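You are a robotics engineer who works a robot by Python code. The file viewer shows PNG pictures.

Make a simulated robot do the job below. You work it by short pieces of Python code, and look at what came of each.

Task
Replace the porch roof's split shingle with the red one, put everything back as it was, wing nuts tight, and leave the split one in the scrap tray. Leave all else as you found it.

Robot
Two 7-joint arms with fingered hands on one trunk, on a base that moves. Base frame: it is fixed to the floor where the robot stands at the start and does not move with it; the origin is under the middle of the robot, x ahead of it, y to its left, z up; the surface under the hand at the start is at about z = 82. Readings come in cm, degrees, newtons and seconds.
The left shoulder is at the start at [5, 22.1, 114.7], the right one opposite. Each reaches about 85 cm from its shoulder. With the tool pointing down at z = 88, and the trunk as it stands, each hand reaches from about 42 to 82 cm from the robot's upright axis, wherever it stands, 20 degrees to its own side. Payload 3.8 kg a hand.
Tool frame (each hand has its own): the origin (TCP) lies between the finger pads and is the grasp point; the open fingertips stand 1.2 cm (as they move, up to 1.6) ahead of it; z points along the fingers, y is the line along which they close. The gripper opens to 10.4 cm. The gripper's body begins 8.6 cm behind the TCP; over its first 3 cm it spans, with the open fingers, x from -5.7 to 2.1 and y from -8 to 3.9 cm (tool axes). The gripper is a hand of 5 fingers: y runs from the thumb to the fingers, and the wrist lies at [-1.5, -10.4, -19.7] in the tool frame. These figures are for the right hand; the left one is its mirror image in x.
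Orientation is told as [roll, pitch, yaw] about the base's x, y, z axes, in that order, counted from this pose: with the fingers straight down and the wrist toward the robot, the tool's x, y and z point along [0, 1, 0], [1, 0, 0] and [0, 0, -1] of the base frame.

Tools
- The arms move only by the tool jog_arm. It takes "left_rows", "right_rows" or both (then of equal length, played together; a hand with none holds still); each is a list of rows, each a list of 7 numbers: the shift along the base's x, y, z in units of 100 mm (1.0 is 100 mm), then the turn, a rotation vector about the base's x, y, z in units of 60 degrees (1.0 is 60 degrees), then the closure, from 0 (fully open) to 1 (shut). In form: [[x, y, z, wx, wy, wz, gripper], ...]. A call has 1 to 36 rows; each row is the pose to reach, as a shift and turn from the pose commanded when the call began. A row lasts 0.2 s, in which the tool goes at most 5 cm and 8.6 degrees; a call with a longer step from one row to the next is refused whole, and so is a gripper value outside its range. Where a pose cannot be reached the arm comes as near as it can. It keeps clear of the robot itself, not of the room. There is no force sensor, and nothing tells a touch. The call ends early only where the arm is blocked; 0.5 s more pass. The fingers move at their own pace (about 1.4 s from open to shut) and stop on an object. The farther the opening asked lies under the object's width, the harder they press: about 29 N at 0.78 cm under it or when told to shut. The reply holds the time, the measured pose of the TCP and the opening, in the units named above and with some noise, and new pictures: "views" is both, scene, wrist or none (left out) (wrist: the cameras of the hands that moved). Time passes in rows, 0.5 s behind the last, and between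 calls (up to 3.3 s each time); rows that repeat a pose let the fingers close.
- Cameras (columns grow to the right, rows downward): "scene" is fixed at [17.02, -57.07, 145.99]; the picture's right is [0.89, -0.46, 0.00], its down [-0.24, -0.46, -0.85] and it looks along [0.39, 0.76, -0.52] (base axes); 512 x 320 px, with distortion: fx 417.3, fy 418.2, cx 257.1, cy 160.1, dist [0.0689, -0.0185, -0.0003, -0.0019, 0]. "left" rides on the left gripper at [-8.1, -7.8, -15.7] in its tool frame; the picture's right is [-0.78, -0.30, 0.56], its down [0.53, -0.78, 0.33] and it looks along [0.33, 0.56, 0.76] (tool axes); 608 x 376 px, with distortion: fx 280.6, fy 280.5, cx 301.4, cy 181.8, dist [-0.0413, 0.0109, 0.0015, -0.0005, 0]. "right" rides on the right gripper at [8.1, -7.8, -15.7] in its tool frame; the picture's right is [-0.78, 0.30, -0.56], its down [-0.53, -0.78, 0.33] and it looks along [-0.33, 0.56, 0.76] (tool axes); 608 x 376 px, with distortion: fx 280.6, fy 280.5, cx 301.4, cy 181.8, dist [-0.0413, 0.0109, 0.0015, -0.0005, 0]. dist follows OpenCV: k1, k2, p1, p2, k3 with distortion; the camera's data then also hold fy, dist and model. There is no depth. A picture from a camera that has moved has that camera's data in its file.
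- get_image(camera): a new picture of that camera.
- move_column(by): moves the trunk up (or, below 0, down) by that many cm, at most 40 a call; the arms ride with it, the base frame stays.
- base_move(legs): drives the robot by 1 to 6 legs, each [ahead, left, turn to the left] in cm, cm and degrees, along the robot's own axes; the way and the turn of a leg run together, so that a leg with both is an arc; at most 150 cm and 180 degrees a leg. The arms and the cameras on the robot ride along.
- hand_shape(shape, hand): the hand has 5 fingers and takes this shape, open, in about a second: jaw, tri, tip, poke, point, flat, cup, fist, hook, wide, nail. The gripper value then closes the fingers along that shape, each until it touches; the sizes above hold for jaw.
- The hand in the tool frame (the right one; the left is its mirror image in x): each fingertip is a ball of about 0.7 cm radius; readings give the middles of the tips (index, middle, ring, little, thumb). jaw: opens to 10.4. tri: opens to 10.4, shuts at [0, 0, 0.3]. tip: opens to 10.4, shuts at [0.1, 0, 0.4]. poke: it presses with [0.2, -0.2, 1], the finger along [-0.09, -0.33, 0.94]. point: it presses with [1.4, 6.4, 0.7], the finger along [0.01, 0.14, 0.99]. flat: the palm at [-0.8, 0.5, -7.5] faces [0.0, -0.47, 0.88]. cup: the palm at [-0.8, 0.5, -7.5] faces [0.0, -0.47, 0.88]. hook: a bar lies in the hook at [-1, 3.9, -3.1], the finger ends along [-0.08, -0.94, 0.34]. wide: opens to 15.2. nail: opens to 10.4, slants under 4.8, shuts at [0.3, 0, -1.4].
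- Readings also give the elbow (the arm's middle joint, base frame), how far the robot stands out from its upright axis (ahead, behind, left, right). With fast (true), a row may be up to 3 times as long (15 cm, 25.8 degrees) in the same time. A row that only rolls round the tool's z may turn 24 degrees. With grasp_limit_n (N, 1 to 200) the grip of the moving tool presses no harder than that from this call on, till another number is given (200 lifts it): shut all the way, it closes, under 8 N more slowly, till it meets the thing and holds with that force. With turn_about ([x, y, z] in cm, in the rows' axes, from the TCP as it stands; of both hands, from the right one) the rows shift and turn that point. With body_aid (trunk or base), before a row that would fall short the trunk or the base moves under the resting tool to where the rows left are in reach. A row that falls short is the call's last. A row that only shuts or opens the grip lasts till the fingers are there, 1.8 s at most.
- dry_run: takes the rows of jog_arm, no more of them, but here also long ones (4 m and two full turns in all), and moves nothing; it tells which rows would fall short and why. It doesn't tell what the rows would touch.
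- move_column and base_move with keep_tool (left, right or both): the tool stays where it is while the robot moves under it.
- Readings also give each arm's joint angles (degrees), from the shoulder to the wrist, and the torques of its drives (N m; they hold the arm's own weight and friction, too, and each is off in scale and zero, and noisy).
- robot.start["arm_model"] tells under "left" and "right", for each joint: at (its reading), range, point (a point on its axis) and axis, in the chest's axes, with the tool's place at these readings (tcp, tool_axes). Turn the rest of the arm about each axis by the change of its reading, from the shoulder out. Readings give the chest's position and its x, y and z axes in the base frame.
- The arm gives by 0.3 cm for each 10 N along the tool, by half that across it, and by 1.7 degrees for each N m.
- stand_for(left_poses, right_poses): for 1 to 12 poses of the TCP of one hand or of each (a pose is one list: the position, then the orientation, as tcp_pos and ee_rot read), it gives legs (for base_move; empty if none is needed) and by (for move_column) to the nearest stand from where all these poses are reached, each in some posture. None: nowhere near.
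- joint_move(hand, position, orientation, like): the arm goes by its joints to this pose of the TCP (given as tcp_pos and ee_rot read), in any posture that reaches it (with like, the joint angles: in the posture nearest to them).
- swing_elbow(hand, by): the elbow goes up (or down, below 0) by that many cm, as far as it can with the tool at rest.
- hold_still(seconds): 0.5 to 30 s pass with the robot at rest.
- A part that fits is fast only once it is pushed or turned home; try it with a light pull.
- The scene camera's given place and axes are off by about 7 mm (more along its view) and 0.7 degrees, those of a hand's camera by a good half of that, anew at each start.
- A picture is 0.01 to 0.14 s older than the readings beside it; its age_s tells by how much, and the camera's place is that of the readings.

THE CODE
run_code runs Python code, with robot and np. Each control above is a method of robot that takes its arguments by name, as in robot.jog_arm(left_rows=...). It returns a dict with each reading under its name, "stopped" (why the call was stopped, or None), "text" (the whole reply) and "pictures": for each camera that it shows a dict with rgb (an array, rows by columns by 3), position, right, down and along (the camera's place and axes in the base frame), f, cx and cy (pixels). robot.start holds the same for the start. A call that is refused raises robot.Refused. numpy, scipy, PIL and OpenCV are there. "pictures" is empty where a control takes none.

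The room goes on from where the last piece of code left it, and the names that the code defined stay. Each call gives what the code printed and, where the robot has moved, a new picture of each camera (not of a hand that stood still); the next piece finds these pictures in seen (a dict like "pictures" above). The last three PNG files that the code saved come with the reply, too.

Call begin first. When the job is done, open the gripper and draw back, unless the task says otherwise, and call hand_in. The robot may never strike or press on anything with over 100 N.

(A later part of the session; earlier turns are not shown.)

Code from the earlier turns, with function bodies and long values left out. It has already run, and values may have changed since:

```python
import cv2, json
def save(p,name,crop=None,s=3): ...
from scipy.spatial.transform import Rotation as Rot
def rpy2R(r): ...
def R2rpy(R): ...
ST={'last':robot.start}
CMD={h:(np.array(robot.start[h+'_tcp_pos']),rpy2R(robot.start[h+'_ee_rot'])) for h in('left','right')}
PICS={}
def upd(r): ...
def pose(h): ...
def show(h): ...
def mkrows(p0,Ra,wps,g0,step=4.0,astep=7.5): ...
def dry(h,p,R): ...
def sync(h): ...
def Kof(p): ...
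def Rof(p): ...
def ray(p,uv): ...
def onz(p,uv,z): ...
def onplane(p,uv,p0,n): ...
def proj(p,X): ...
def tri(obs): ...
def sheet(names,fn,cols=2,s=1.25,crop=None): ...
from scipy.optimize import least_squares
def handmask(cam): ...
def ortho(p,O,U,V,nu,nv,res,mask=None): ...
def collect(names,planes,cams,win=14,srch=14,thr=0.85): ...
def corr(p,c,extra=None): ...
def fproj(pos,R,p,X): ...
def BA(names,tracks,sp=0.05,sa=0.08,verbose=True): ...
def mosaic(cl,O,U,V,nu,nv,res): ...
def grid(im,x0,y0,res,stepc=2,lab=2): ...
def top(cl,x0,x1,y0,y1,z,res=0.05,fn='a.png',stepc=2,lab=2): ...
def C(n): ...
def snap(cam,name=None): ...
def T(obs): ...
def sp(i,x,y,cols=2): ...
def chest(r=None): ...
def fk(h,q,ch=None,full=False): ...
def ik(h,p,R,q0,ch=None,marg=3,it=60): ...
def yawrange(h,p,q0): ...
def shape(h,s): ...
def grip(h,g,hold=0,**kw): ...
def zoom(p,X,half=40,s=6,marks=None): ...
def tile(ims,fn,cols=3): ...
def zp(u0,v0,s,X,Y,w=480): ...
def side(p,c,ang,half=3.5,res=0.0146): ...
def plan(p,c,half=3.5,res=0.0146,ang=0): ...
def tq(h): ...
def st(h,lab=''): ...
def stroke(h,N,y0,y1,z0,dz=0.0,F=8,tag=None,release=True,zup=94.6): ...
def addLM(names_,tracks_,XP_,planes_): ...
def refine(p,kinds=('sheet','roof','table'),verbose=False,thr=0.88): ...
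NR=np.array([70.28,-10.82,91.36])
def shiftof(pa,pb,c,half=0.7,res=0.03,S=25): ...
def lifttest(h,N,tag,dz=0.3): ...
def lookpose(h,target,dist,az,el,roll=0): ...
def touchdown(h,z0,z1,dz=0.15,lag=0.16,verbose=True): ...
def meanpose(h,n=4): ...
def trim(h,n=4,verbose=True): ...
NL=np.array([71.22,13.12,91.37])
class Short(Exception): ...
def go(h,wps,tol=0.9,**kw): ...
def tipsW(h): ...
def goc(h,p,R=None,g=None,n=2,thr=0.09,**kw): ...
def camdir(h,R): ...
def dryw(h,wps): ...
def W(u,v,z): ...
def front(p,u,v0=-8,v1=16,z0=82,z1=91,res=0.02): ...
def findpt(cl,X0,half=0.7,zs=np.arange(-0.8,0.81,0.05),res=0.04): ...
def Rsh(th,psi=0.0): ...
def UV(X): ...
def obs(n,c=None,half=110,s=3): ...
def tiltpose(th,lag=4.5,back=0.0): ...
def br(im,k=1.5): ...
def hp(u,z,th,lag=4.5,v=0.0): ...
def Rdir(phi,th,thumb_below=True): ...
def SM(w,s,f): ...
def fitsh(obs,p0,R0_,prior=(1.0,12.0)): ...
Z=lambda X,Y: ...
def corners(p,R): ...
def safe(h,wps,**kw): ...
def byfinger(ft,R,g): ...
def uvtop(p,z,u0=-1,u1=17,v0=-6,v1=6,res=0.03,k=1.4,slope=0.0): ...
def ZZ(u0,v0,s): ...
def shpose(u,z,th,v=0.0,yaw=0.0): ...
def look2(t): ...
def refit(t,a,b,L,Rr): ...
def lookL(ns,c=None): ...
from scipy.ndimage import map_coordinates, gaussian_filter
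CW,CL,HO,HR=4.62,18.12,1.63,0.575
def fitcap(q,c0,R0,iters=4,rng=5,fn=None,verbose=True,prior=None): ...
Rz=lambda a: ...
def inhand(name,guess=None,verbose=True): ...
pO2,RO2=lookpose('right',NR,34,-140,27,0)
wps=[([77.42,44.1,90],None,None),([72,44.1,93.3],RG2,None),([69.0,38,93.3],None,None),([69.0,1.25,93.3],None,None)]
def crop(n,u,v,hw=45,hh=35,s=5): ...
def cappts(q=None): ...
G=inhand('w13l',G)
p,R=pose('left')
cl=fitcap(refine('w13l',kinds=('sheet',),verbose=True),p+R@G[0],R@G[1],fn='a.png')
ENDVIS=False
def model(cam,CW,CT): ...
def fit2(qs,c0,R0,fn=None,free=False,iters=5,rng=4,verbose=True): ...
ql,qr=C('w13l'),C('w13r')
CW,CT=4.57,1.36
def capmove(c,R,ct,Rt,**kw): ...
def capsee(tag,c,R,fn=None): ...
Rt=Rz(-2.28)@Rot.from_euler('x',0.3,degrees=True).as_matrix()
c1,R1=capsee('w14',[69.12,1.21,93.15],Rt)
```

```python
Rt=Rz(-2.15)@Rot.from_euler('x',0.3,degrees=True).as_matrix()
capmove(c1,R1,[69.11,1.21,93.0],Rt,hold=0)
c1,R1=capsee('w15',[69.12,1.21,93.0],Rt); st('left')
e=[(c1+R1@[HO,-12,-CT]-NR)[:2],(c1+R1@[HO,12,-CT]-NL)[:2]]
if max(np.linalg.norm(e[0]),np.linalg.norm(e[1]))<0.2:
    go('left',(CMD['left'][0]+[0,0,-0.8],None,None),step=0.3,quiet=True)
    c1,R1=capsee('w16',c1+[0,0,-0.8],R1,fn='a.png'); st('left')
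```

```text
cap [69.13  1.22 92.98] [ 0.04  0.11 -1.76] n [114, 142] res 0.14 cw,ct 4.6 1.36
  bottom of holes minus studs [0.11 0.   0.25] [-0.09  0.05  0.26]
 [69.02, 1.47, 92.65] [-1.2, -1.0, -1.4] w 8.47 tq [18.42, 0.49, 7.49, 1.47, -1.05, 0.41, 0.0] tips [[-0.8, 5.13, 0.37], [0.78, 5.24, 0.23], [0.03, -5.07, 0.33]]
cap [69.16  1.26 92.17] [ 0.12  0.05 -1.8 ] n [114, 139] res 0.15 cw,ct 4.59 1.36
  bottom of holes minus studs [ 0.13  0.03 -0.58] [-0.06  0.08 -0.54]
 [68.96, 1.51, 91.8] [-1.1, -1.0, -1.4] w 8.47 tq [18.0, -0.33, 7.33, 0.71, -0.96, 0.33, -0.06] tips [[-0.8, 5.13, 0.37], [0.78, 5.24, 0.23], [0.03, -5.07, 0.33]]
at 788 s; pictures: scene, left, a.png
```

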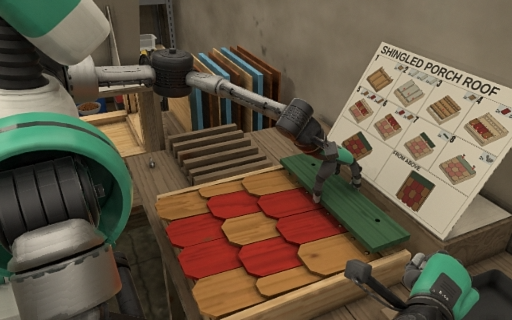

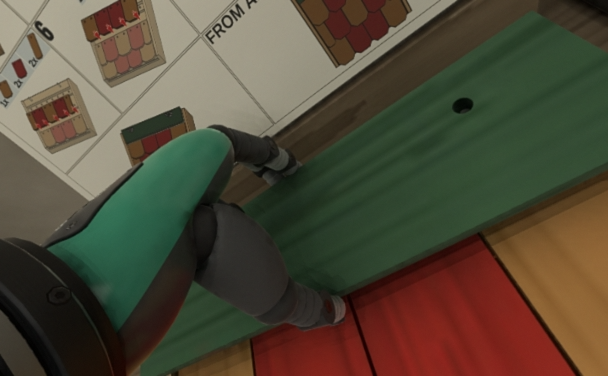

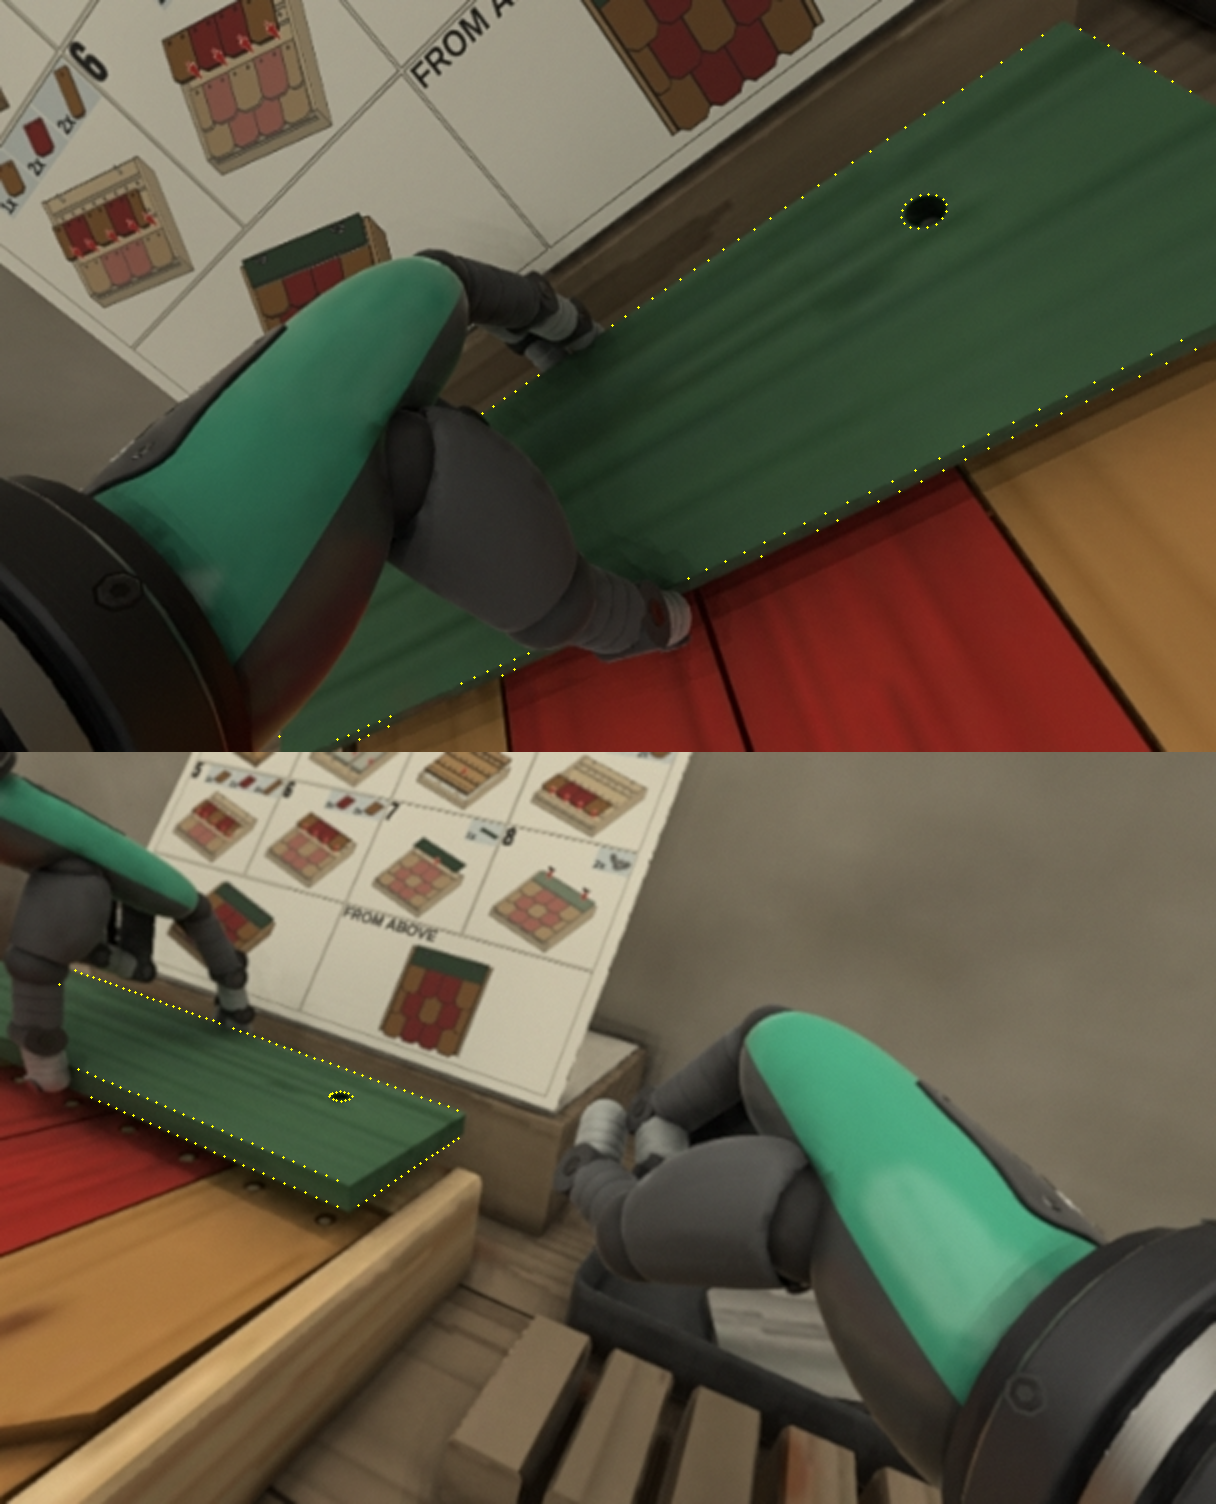

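```python
Rt=Rz(-2.2)@Rot.from_euler('x',0.1,degrees=True).as_matrix()
capmove(c1,R1,[69.12,1.21,91.0],Rt,step=0.4)
c1,R1=capsee('w17',[69.12,1.21,91.0],Rt); st('left')
Rt=Rz(-2.25)
capmove(c1,R1,[69.12,1.21,90.3],Rt,step=0.3)
c1,R1=capsee('w18',[69.12,1.21,90.3],Rt,fn='a.png'); st('left')
```

```text
cap [69.01  1.2  90.99] [ 0.17 -0.15 -2.41] n [98, 100] res 0.14 cw,ct 4.57 1.36
  bottom of holes minus studs [-0.14 -0.04 -1.76] [-0.07  0.   -1.7 ]
 [68.88, 1.36, 90.62] [-1.0, -0.9, -2.0] w 8.47 tq [17.99, 0.7, 7.74, 1.28, -1.02, 0.21, 0.05] tips [[-0.8, 5.13, 0.37], [0.78, 5.24, 0.23], [0.03, -5.07, 0.33]]
cap [69.16  1.26 90.29] [ 0.17 -0.09 -2.34] n [76, 85] res 0.1 cw,ct 4.57 1.36
  bottom of holes minus studs [ 0.02  0.03 -2.46] [ 0.06  0.07 -2.4 ]
 [69.14, 1.36, 89.83] [-1.0, -0.9, -2.0] w 8.47 tq [17.56, -0.61, 7.37, 0.88, -1.03, 0.35, -0.04] tips [[-0.8, 5.13, 0.37], [0.78, 5.24, 0.23], [0.03, -5.07, 0.33]]
at 790 s; pictures: scene, left, a.png
```

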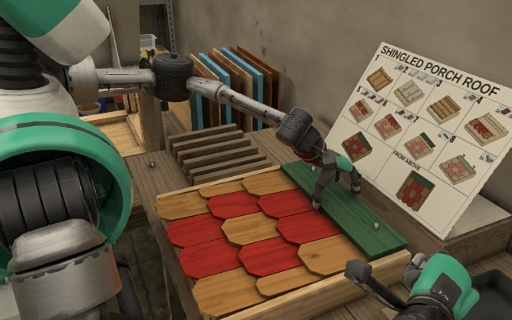

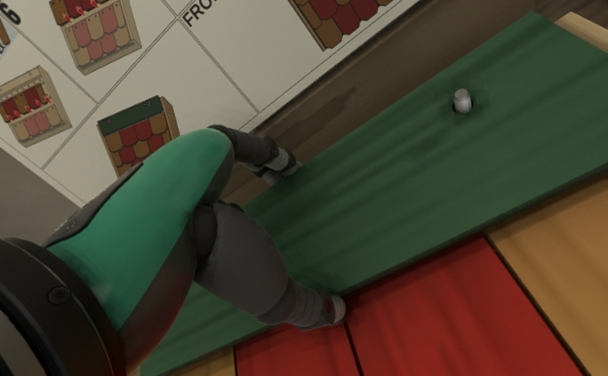

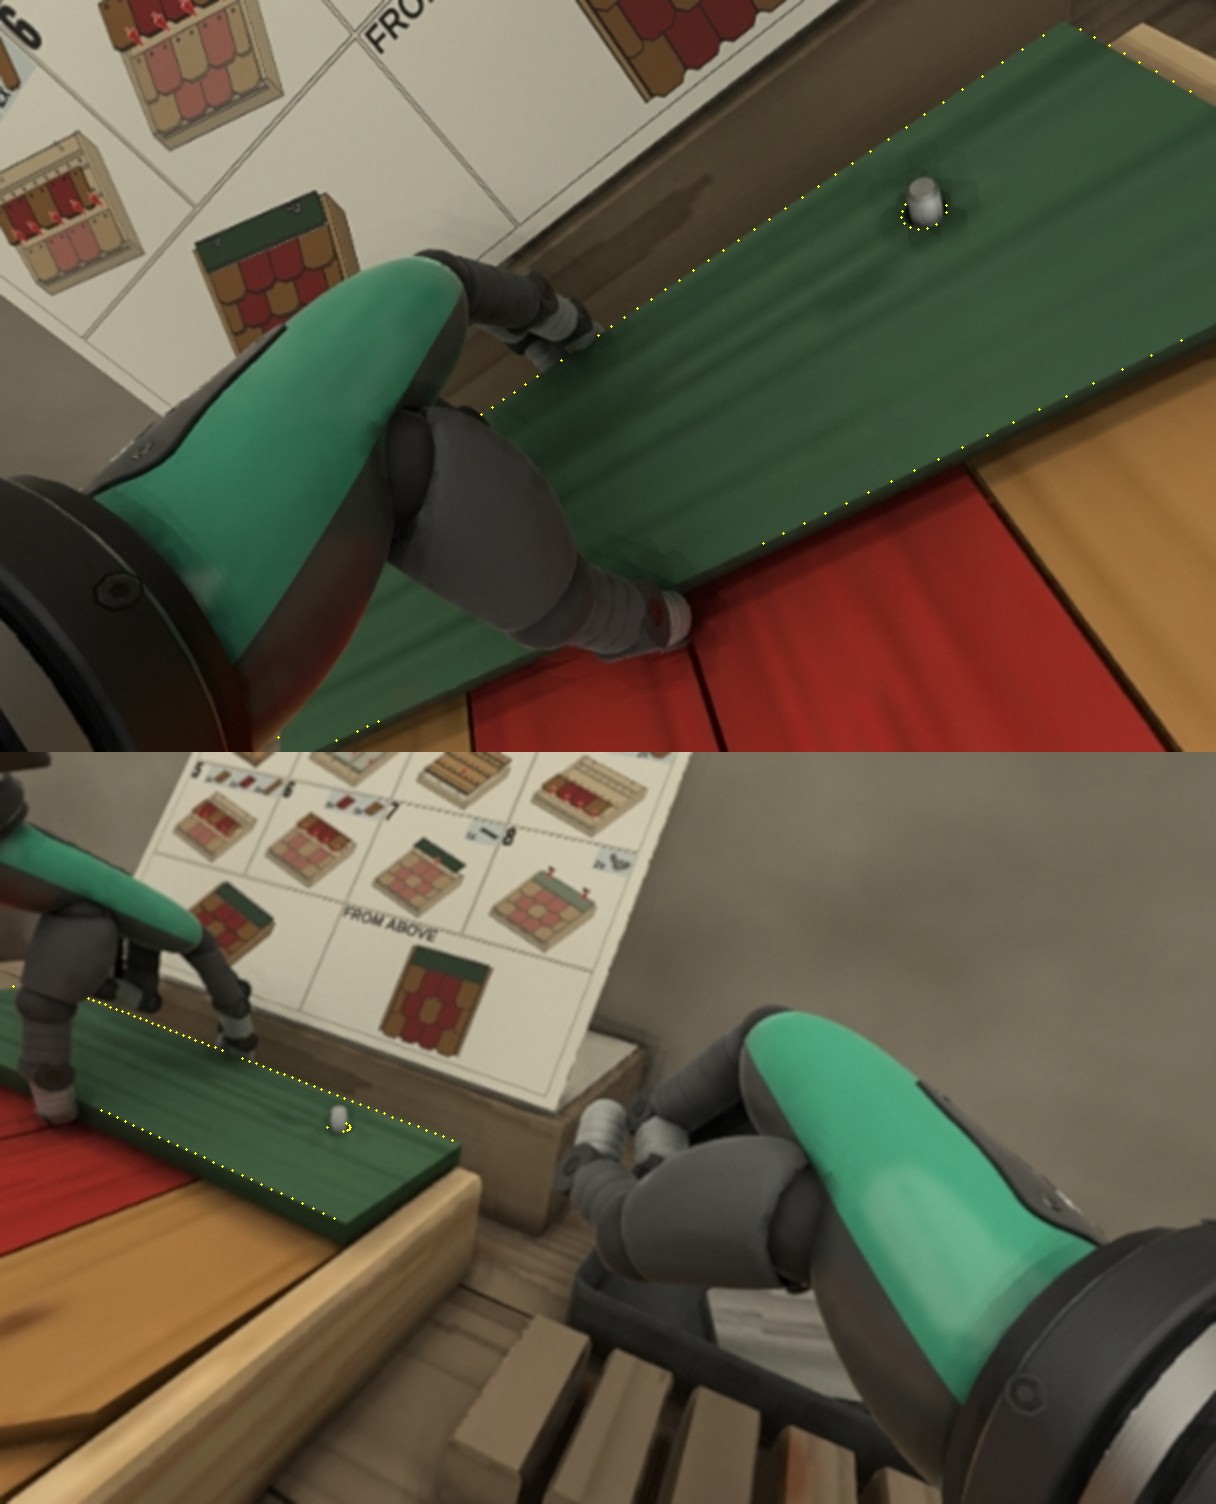

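```python
go('left',(CMD['left'][0]+[0,0,-0.06],None,None),quiet=True)
grip('left',0.0,hold=3); st('left')
c1,R1=capsee('w19',c1,R1)
go('left',(CMD['left'][0]+[0,0,5],None,None),step=1.2,quiet=True)
safe('left',[([66,22,103],rpy2R([0,0,0]),None)],quiet=True)
c1,R1=capsee('w20',c1,R1)
for n in['w20l','w20r']: refine(n,verbose=True)
tile([zoom('w20l',NL,30,8),zoom('w20l',NR,30,8),zoom('w20r',NR,30,8),zoom('w20r',NL,30,8)],'a.png',cols=2)
```

```text
[69.1, 1.36, 89.84] [-1.1, -1.1, -1.9] w 9.73 tq [16.77, -0.03, 6.98, 0.91, -0.76, 0.15, -0.08] tips [[-0.87, 5.73, 0.3], [0.98, 5.93, 0.35], [0.05, -6.03, 0.1]]
cap [69.19  1.19 90.25] [ 0.11 -0.24 -2.35] n [70, 84] res 0.1 cw,ct 4.57 1.36
  bottom of holes minus studs [ 0.05 -0.04 -2.48] [ 0.09 -0.   -2.45]
cap [69.2   1.34 90.25] [ 0.01 -0.12 -2.46] n [69, 110] res 0.08 cw,ct 4.57 1.36
  bottom of holes minus studs [ 0.04  0.1  -2.47] [ 0.13  0.14 -2.47]
w20l n 26 corr [ 0.06 -0.03 -0.02 -0.02 -0.    0.1 ] res 0.2614786924671648
w20r n 108 corr [-0.05  0.02 -0.04  0.13  0.03  0.02] res 0.0988133137199938
at 802 s; pictures: scene, left, a.png
```

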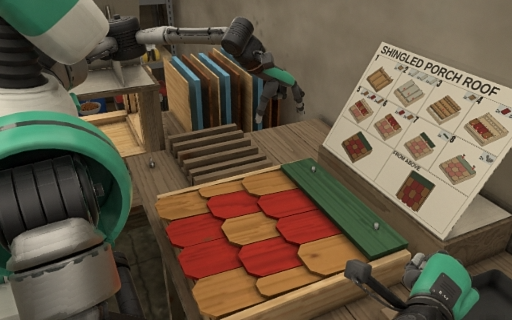

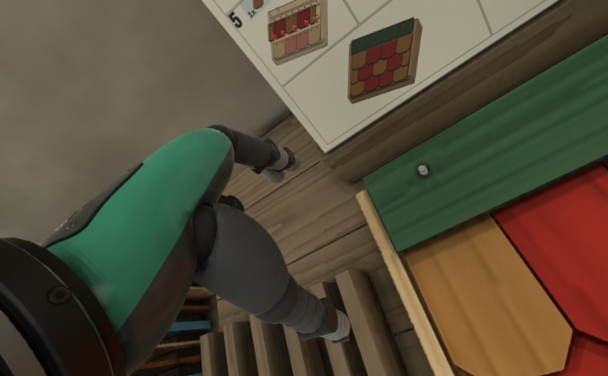

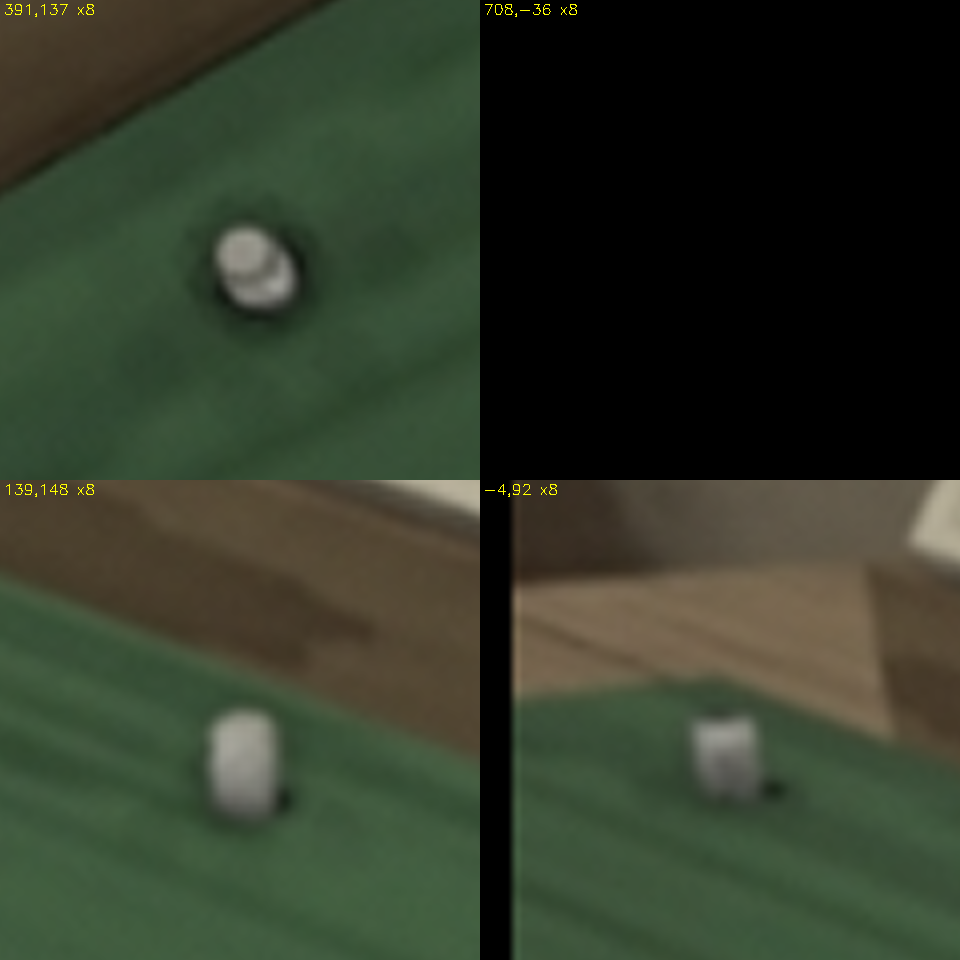

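```python
safe('left',[([55,34,106],rpy2R([0,0,0]),None)],quiet=True)
safe('right',[(pO2+[-2,2,8],None,None),([55,-22,107],rpy2R([0,-5,0]),None)],quiet=True)
x,y,hd=ST['last']['robot x, y, heading']
r=upd(robot.base_move(legs=[[9.2-x,0-y,-hd]])); print(r['robot x, y, heading'],r['stopped'])
sync('left');sync('right');show('left');show('right')
shape('right','tri'); grip('right',0.6,hold=2,grasp_limit_n=200)
print(dry('right',np.array([36.55,-46.5,90]),rpy2R([0,0,-20]))[:300])
print(dry('right',np.array([36.55,-46.5,83.4]),rpy2R([0,0,-25]))[:300])
ims=[]
for n in ['s8e','t1','t2','t3','t4','t5','t6','t7','t8','t9']:
    p=PICS[n]; im=cv2.resize(p['rgb'],(456,282)).copy(); cv2.putText(im,n+' '+p['cam']+str(np.round(p['position'],1)),(5,20),0,0.5,(255,255,0),1); ims.append(im)
tile(ims,'a.png',cols=3)
```

```text
[8.77, -0.0, -0.2] None
left t 809.9 [54.69, 24.4, 106.06] [0.1, 0.0, 0.2] w 9.73 q [101.8, 76.7, -77.1, 129.4, 72.5, -80.7, 53.4] elb [22.74, 49.97, 118.22]
right t 809.9 [55.01, -31.65, 107.02] [0.0, -4.8, 0.0] w 0.0 q [28.9, 74.6, 1.3, 128.1, 66.7, -84.2, 36.3] elb [19.18, -50.25, 110.34]
every row is in reach
right fingertips at the last pose, as now bent (base frame): [[39.4, -46.7, 89.7], [38.8, -48.4, 89.7], [34.9, -48.7, 95.6], [34.4, -49.8, 96.2], [33.7, -45.6, 89.8]]
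every row is in reach
right fingertips at the last pose, as now bent (base frame): [[39.4, -47.0, 83.1], [38.6, -48.6, 83.1], [34.8, -48.6, 89.0], [34.2, -49.6, 89.6], [33.8, -45.4, 83.2]]
at 813 s; pictures: scene, right, left, a.png
```

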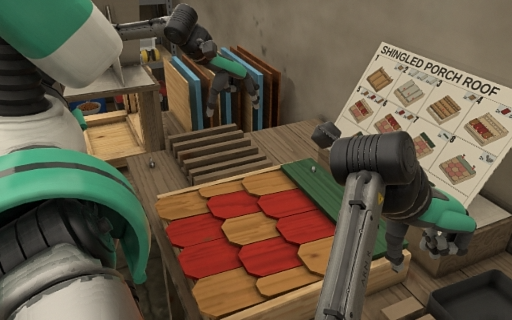

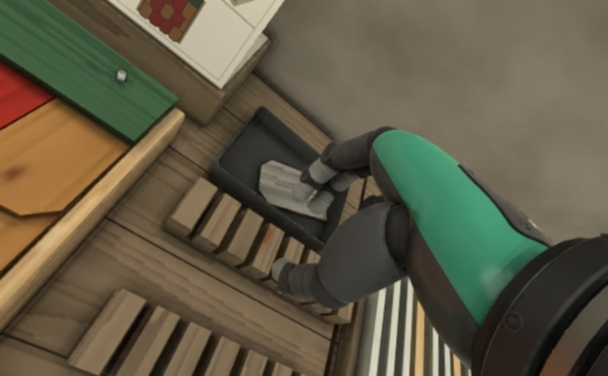

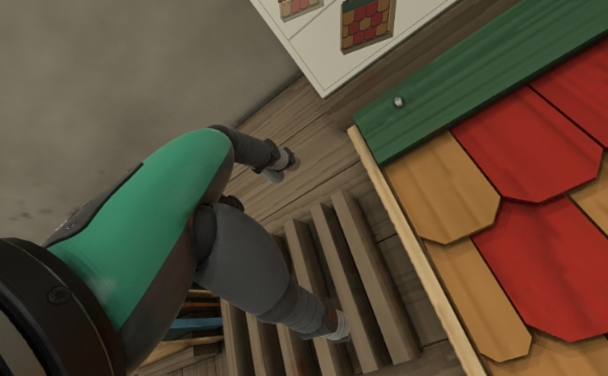

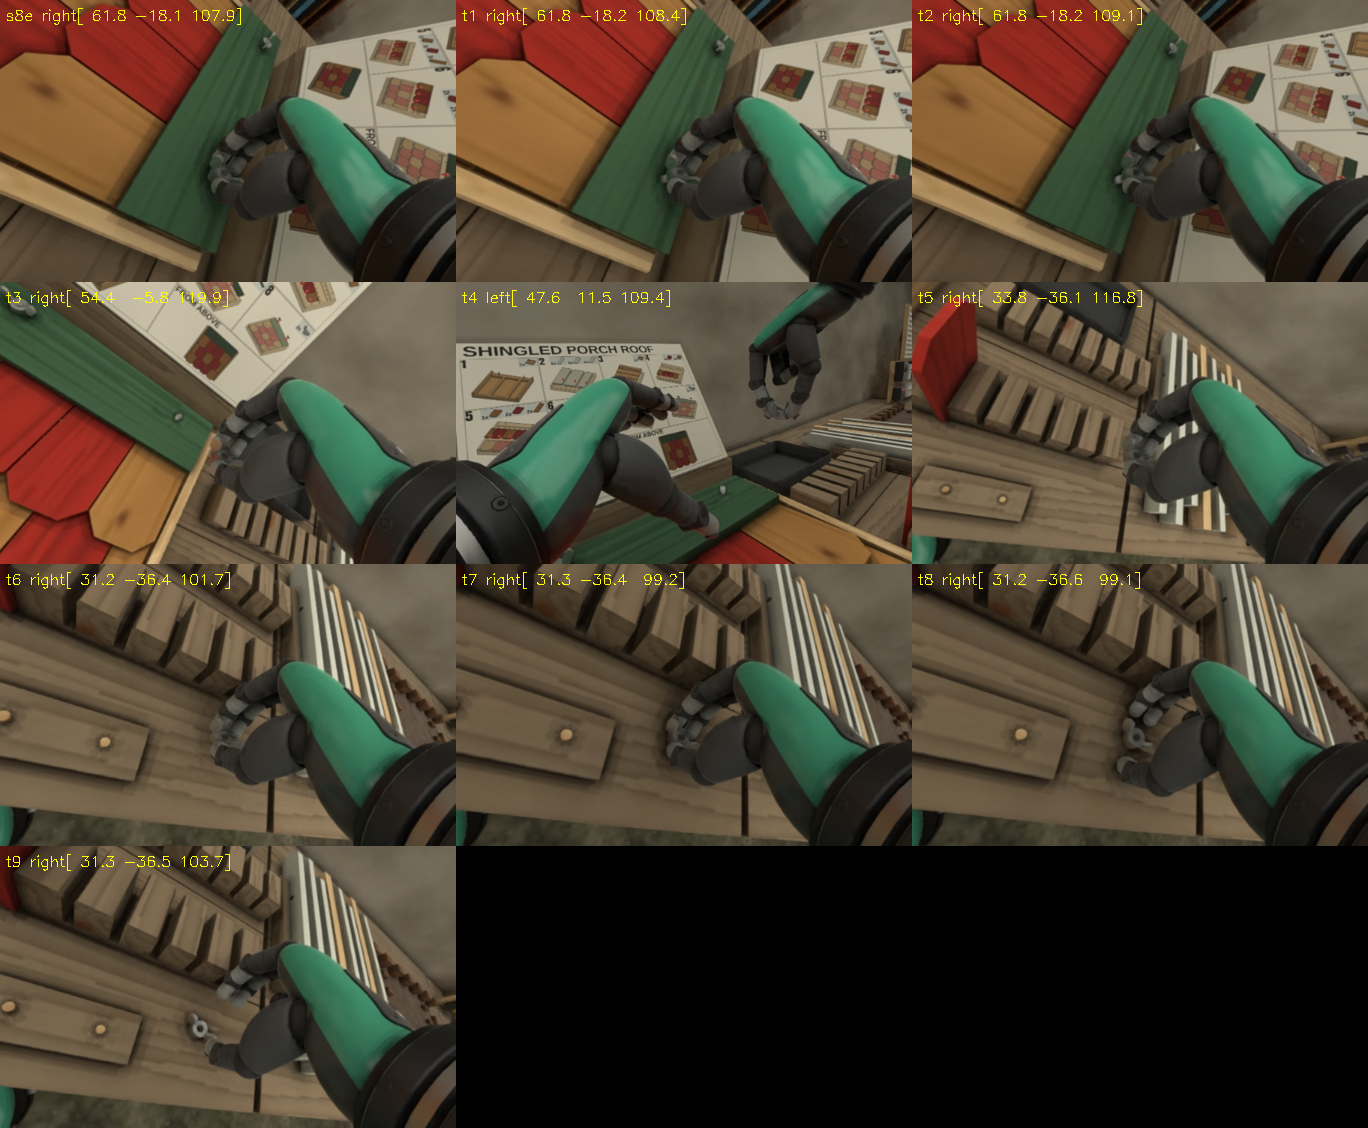

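```python
safe('right',[([44,-46,102],rpy2R([0,0,-15]),None),([37.5,-47.5,94],rpy2R([0,0,-20]),None)],quiet=True); snap('right','x1'); show('right')
safe('right',[([36.55,-46.5,87],rpy2R([0,0,-22]),None)],quiet=True,step=2.5); goc('right',np.array([36.55,-46.5,87]),rpy2R([0,0,-22])); snap('right','x2'); show('right')
N0=np.array([36.55,-46.5,83.2])
ims=[plan('x1',N0),plan('x2',N0),plan('t9',N0)]
def cropz(n,u=300,v=228,h=40,s=6):
    im=PICS[n]['rgb'][v-h:v+h,u-h:u+h].astype(float); im=np.clip(im*1.6,0,255).astype(np.uint8)
    im=cv2.resize(im,(479,479),interpolation=cv2.INTER_CUBIC); cv2.putText(im,n,(3,18),0,0.6,(255,255,0),2); return im
ims+=[cropz(n) for n in['s1a','s1b','s1c','t2','t7','t8']]
tile(ims,'a.png')
```

```text
right t 817.2 [37.33, -47.29, 93.91] [0.2, -0.3, -19.8] w 4.12 q [-21.5, 23.8, 60.0, 140.0, 49.4, -94.2, 3.3] elb [2.62, -36.08, 93.06]
right t 820.2 [36.63, -46.57, 87.12] [0.1, 0.1, -22.0] w 4.12 q [-26.9, 13.5, 52.7, 139.5, 40.4, -82.8, 0.0] elb [-0.37, -30.92, 92.37]
at 820 s; pictures: scene, right, a.png
```

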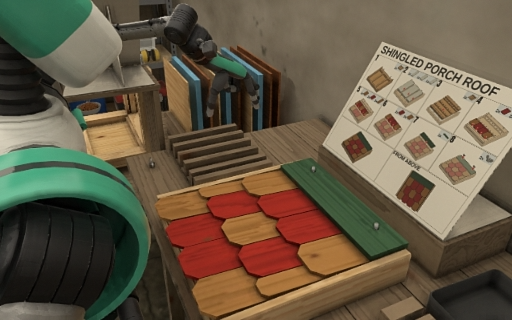

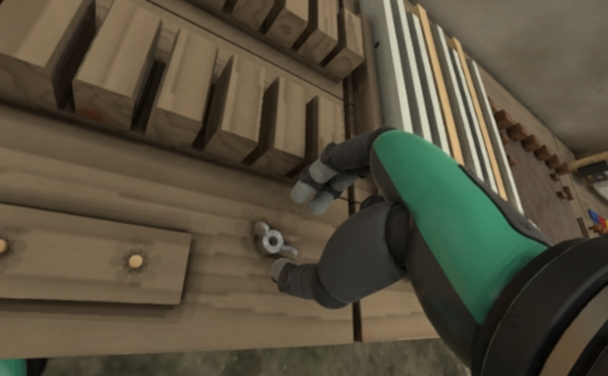

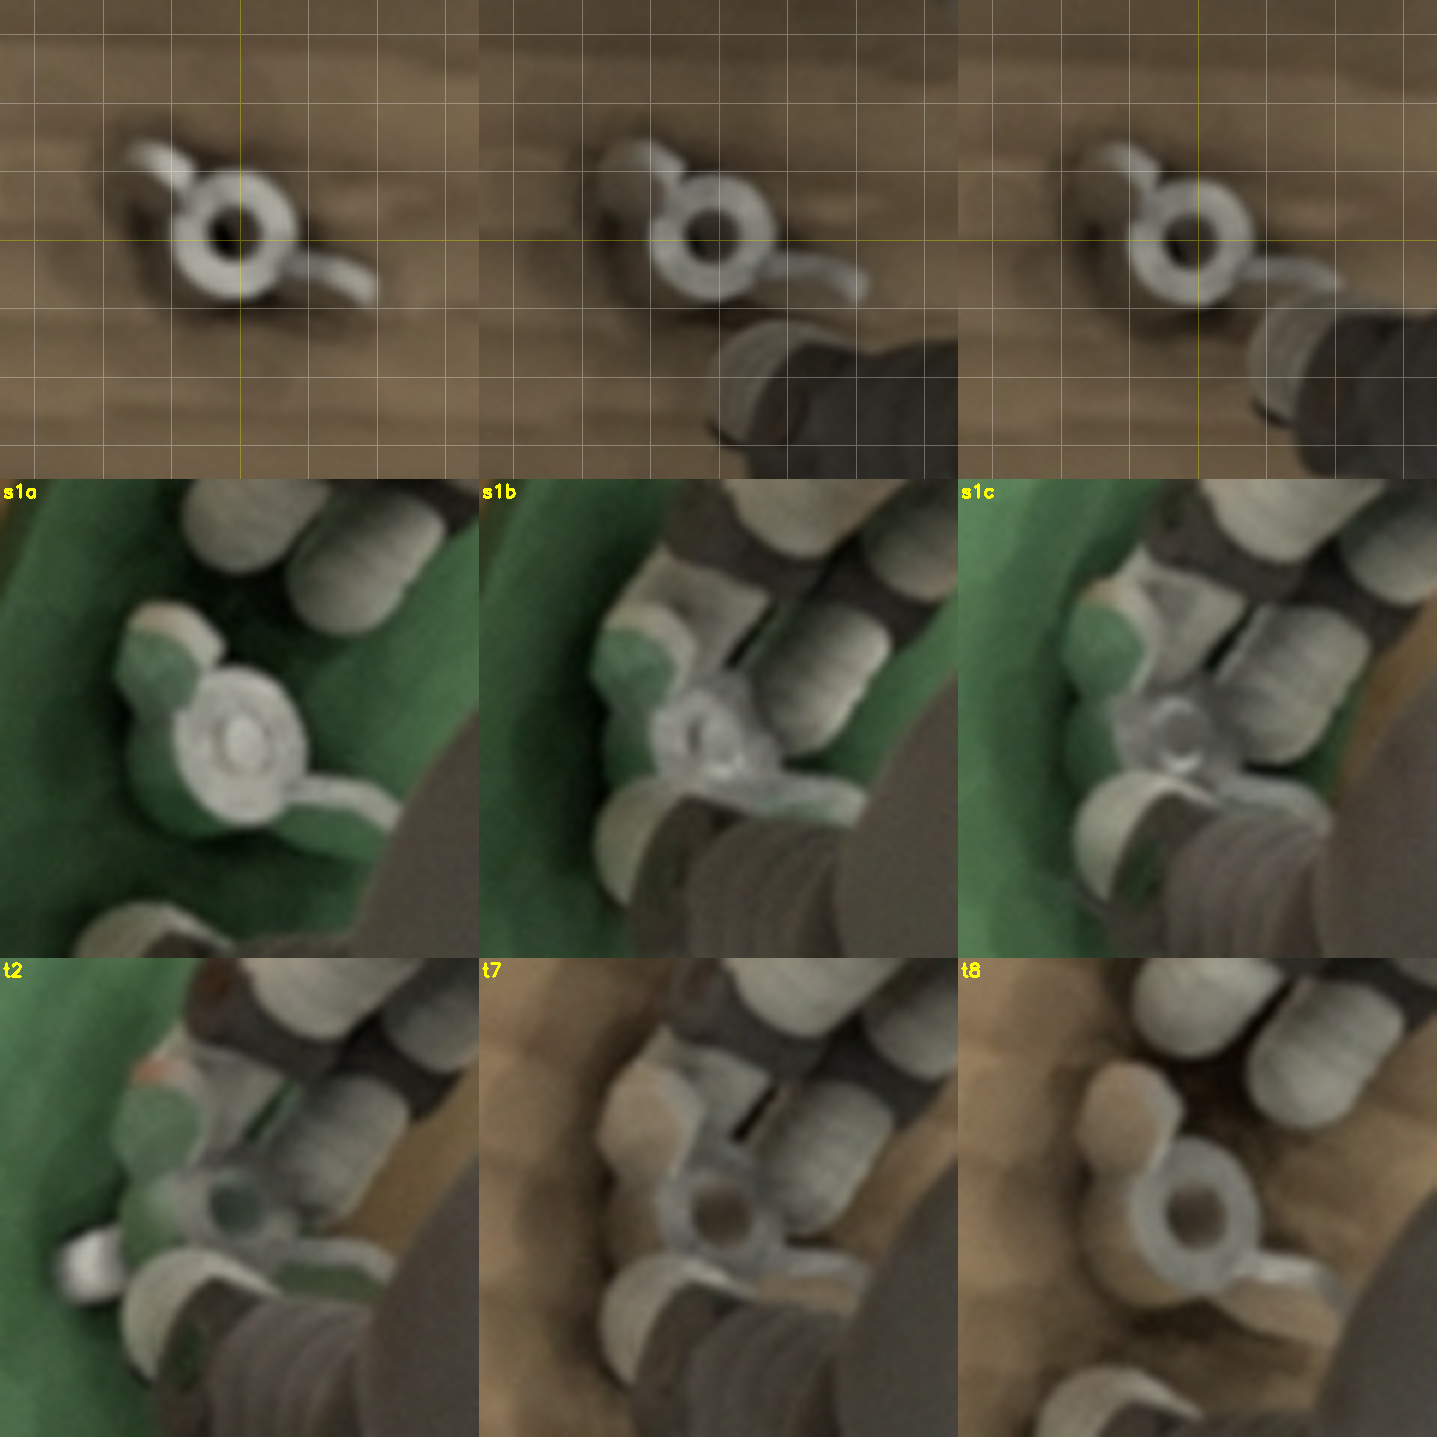

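```python
Rn=rpy2R([0,0,-28]); Pn=np.array([36.61,-46.41,84.2])
safe('right',[(Pn,Rn,None)],quiet=True,step=1.2); goc('right',Pn,Rn); st('right'); snap('right','x3')
z=touchdown('right',83.6,83.1,dz=0.1); print(z); snap('right','x4'); st('right')
tile([cropz('x3'),cropz('x4'),plan('x4',[36.61,-46.41,83.2])],'a.png')
```

```text
[36.6, -46.34, 84.28] [0.1, 0.1, -27.8] w 4.12 tq [-0.6, 5.24, 3.49, 4.71, -0.17, 0.81, -0.03] tips [[0.93, 2.85, 0.37], [-0.92, 2.81, 0.39], [0.04, -2.89, 0.33]]
83.6 -0.04 [-0.98  4.85  3.69  5.15 -0.08  0.74  0.03]
83.5 0.05 [-1.07  5.22  3.61  5.39 -0.07  0.72 -0.02]
83.4 0.04 [-0.4   4.74  3.57  4.71  0.03  0.74 -0.07]
83.3 -0.0 [-0.72  4.69  3.7   5.36 -0.1   0.82 -0.07]
83.2 0.09 [-1.    4.84  3.92  4.94 -0.12  0.79 -0.06]
83.1 0.14 [-1.03  4.61  3.05  4.31  0.    0.48 -0.06]
None
 [36.63, -46.29, 83.24] [0.1, 0.1, -27.8] w 4.13 tq [-1.03, 4.61, 3.05, 4.31, 0.0, 0.48, -0.06] tips [[0.93, 2.85, 0.37], [-0.92, 2.81, 0.39], [0.04, -2.89, 0.33]]
at 827 s; pictures: scene, right, a.png
```

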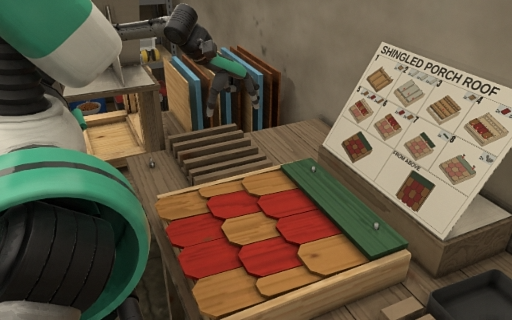

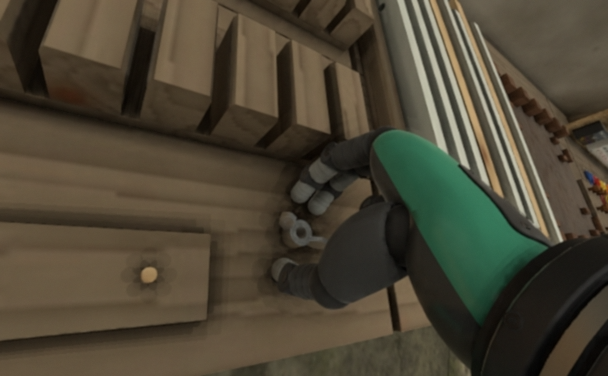

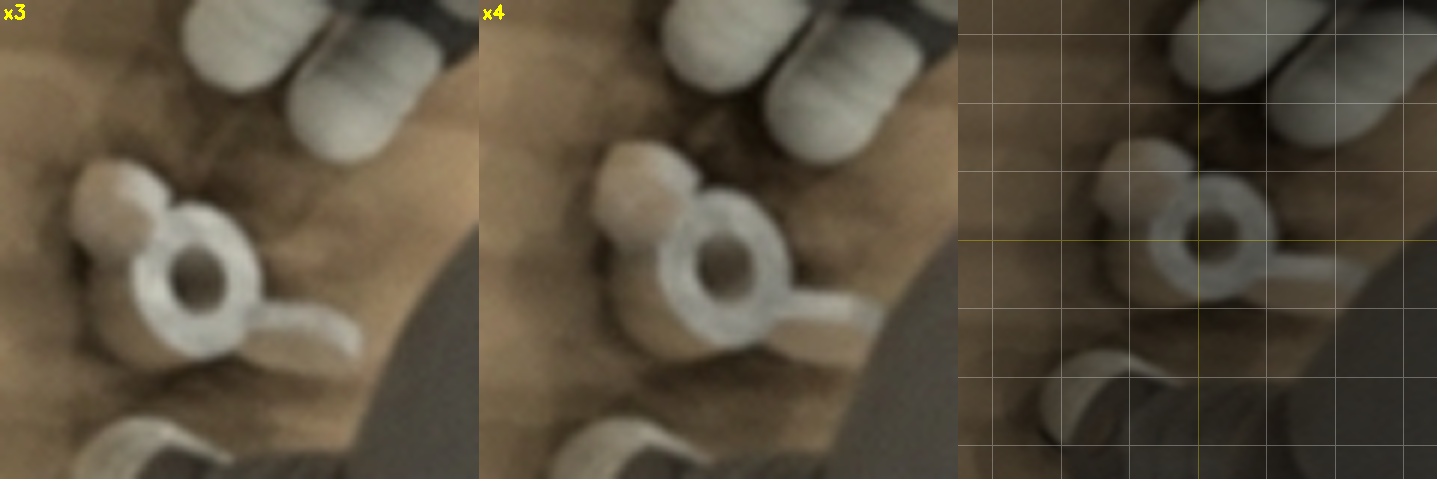

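```python
go('right',([36.62,-46.5,83.22],None,None),quiet=True)
grip('right',1.0,hold=2,grasp_limit_n=8); st('right'); snap('right','x5')
go('right',([36.62,-46.5,86],None,None),quiet=True,step=0.8); st('right'); snap('right','x6')
tile([cropz('x5'),cropz('x6'),cropz('t7')],'a.png')
```

```text
[36.66, -46.43, 83.24] [0.1, 0.2, -27.8] w 1.27 tq [-1.13, 5.12, 3.93, 5.02, -0.02, 0.72, -0.05] tips [[0.94, 1.1, 0.39], [-0.98, 1.15, 0.45], [0.01, -1.66, 0.22]]
 [36.65, -46.51, 86.0] [0.1, 0.1, -27.8] w 0.99 tq [-0.46, 6.24, 4.04, 4.62, -0.01, 0.67, -0.06] tips [[0.82, 0.9, 0.37], [-0.92, 0.99, 0.38], [0.14, -1.51, 0.3]]
at 833 s; pictures: scene, right, a.png
```

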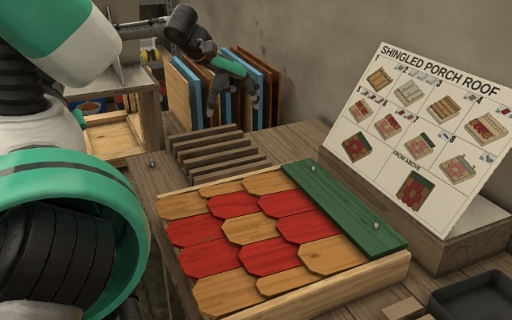

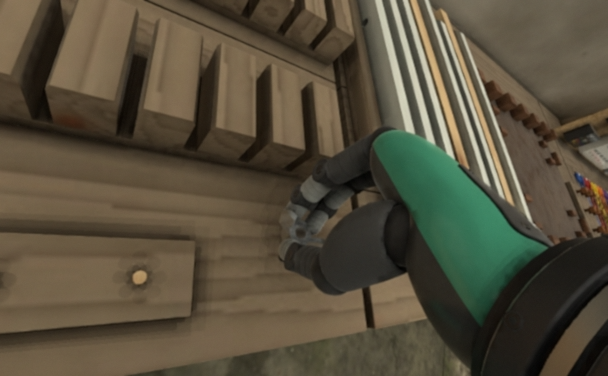

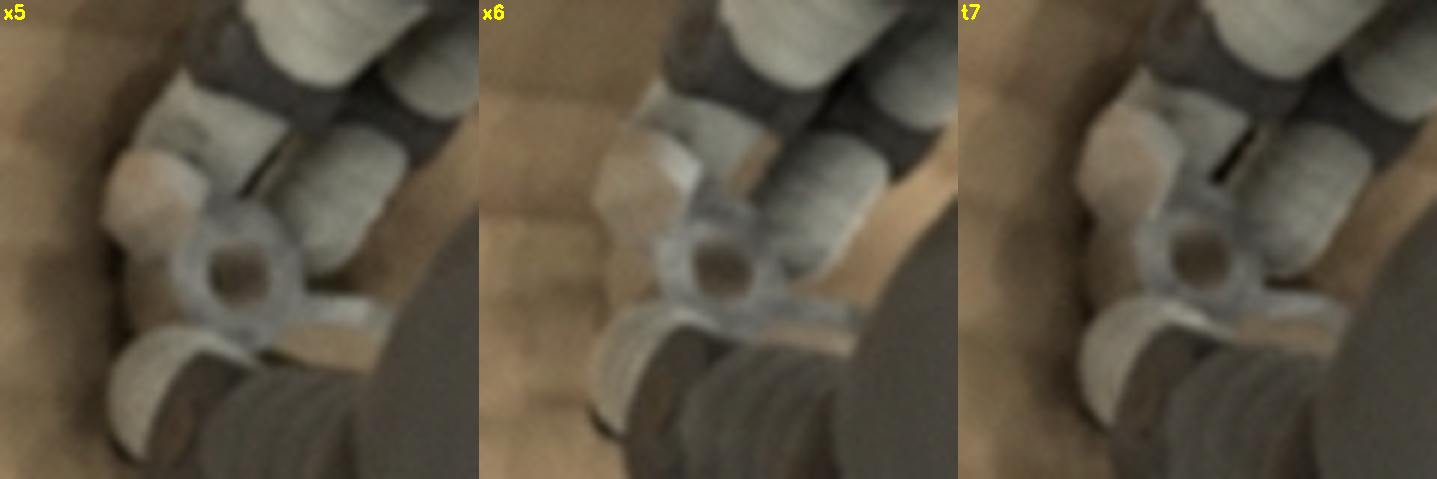

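```python
safe('right',[([37.5,-46.5,92],None,None),([46,-42,101],rpy2R([0,0,-10]),None),([62,-20,101],rpy2R([0,0,20]),None),([NR[0],NR[1],97],rpy2R([0,0,60]),None)],quiet=True,step=3)
safe('right',[([NR[0],NR[1],94.6],rpy2R([0,0,88]),None)],quiet=True); show('right'); snap('right','x7')
shape('left','fist')
box=np.array([[x,y,z] for x in(-2.8,5.8) for y in(-5.2,4.1) for z in(-12.9,-1.2)]+[[1.5+a,-10.4+b,-19.7] for a in(-4.5,4.5) for b in(-4.5,4.5)])
for az in(130,150,170):
  for el in(8,14):
    for ro in(0,-25,25):
        p,R=lookpose('left',NR+[0,0,0.5],30,az,el,ro); B=p+box@R.T
        print(az,el,ro,p.round(1),np.round(R2rpy(R)),'cam',(p+R@[-8.1,-7.8,-15.7]).round(1),'minz',B[:,2].min().round(1),dryw('left',[(p,R,None)])[:40])
```

```text
right t 841.7 [70.33, -10.66, 94.55] [-0.1, -0.2, 88.0] w 0.81 q [72.5, 18.3, -38.8, 54.7, 78.9, -91.4, -64.2] elb [40.59, -29.63, 107.0]
130 8 0 [67.9  4.3 90.2] [-49. -46.  -4.] cam [51.2 11.9 96. ] minz 83.9 every row is in reach
130 8 -25 [66.   3.2 87.2] [-67. -26.  11.] cam [51.2 11.9 96. ] minz 80.5 every row is in reach
130 8 25 [68.8  4.4 93.8] [-14. -59. -36.] cam [51.2 11.9 96. ] minz 89.3 every row is in reach
130 14 0 [67.9  4.4 91.5] [-43. -41.  -8.] cam [51.6 11.5 99.1] minz 85.8 every row is in reach
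130 14 -25 [65.7  3.5 88.6] [-61. -23.   8.] cam [51.6 11.5 99.1] minz 82.4 every row is in reach
130 14 25 [69.   4.2 95.1] [-11. -53. -38.] cam [51.6 11.5 99.1] minz 91.0 every row is in reach
150 8 0 [62.9  2.6 90.2] [-49. -46.  16.] cam [44.6  4.  96. ] minz 83.9 every row is in reach
150 8 -25 [61.4  0.9 87.2] [-67. -26.  31.] cam [44.6  4.  96. ] minz 80.5 every row is in reach
150 8 25 [63.7  3.  93.8] [-14. -59. -16.] cam [44.6  4.  96. ] minz 89.3 every row is in reach
150 14 0 [62.8  2.6 91.5] [-43. -41.  12.] cam [45.1  3.7 99.1] minz 85.8 every row is in reach
150 14 -25 [61.1  1.1 88.6] [-61. -23.  28.] cam [45.1  3.7 99.1] minz 82.4 every row is in reach
150 14 25 [63.9  2.8 95.1] [-11. -53. -18.] cam [45.1  3.7 99.1] minz 91.0 every row is in reach
170 8 0 [58.8 -0.7 90.2] [-49. -46.  36.] cam [41.  -5.7 96. ] minz 83.9 every row is in reach
170 8 -25 [58.  -2.9 87.2] [-67. -26.  51.] cam [41.  -5.7 96. ] minz 80.5 every row is in reach
170 8 25 [59.4 -0.1 93.8] [-14. -59.   4.] cam [41.  -5.7 96. ] minz 89.3 every row is in reach
170 14 0 [58.7 -0.7 91.5] [-43. -41.  32.] cam [41.6 -5.8 99.1] minz 85.8 every row is in reach
170 14 -25 [57.5 -2.8 88.6] [-61. -23.  48.] cam [41.6 -5.8 99.1] minz 82.4 every row is in reach
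170 14 25 [59.7 -0.2 95.1] [-11. -53.   2.] cam [41.6 -5.8 99.1] minz 91.0 every row is in reach
at 843 s; pictures: scene, right, left
```

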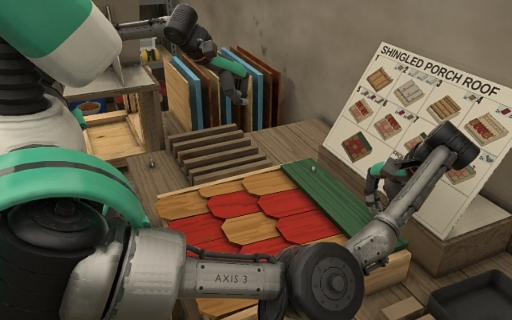

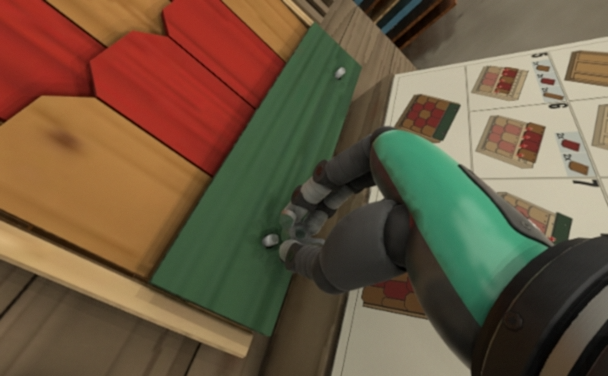

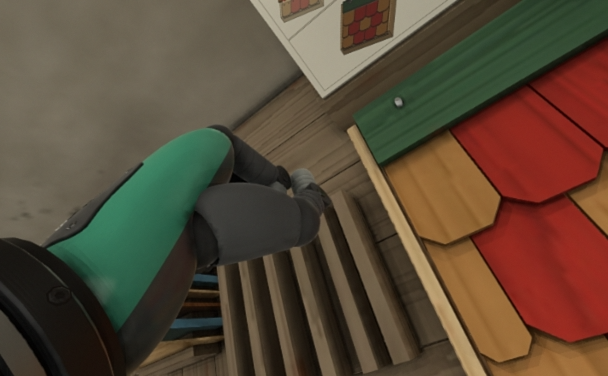

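```python
pO3,RO3=lookpose('left',NR+[0,0,0.5],32,152,14,38); B=pO3+box@RO3.T; print(pO3.round(1),R2rpy(RO3),B[:,2].min())
safe('left',[(pO3+[-3,8,7],RO3,None),(pO3,RO3,None)],quiet=True); show('left')
Ra=rpy2R([0,0,88])
safe('right',[([NR[0],NR[1],93.1],Ra,None)],quiet=True,step=1); goc('right',np.array([NR[0],NR[1],93.1]),Ra); st('right')
snap('right','x8r');snap('left','x8l')
qr=refine('x8r',kinds=('sheet',),verbose=True);ql=refine('x8l',kinds=('sheet',),verbose=True)
def brt(im,k=1.5): return np.clip(im*float(k),0,255).astype(np.uint8)
S=np.array([NR[0],NR[1],91.45])
tile([brt(plan('x8r',S,2.5,0.008)),brt(plan('x8r',[NR[0],NR[1],93.0],2.5,0.008)),brt(side('x8l',S+[0,0,0.5],152+90,2.5,0.008)),brt(side('x7',S,45,2.5,0.008))],'a.png',cols=2)
```

```text
[62.   3.1 97.5] [  9.89820853 -53.42380151 -35.87690075] 93.72055435156047
left t 846.4 [61.98, 2.92, 97.5] [10.1, -53.3, -35.8] w 0.0 q [68.6, 54.5, -89.9, 124.8, -36.9, -45.7, 97.5] elb [30.77, 44.31, 107.29]
 [70.22, -10.73, 93.04] [-0.1, -0.1, 87.9] w 1.06 tq [17.15, 1.1, 4.68, 4.17, 0.7, 0.28, 0.0] tips [[0.76, 0.96, 0.43], [-0.91, 1.01, 0.43], [-0.01, -1.49, 0.23]]
x8r n 36 corr [-0.01  0.16 -0.04  0.1   0.04  0.04] res 0.10906443839551372
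x8l n 27 corr [-0.03  0.03 -0.03  0.04  0.02  0.  ] res 0.06766182841899138
at 847 s; pictures: scene, right, left, a.png
```

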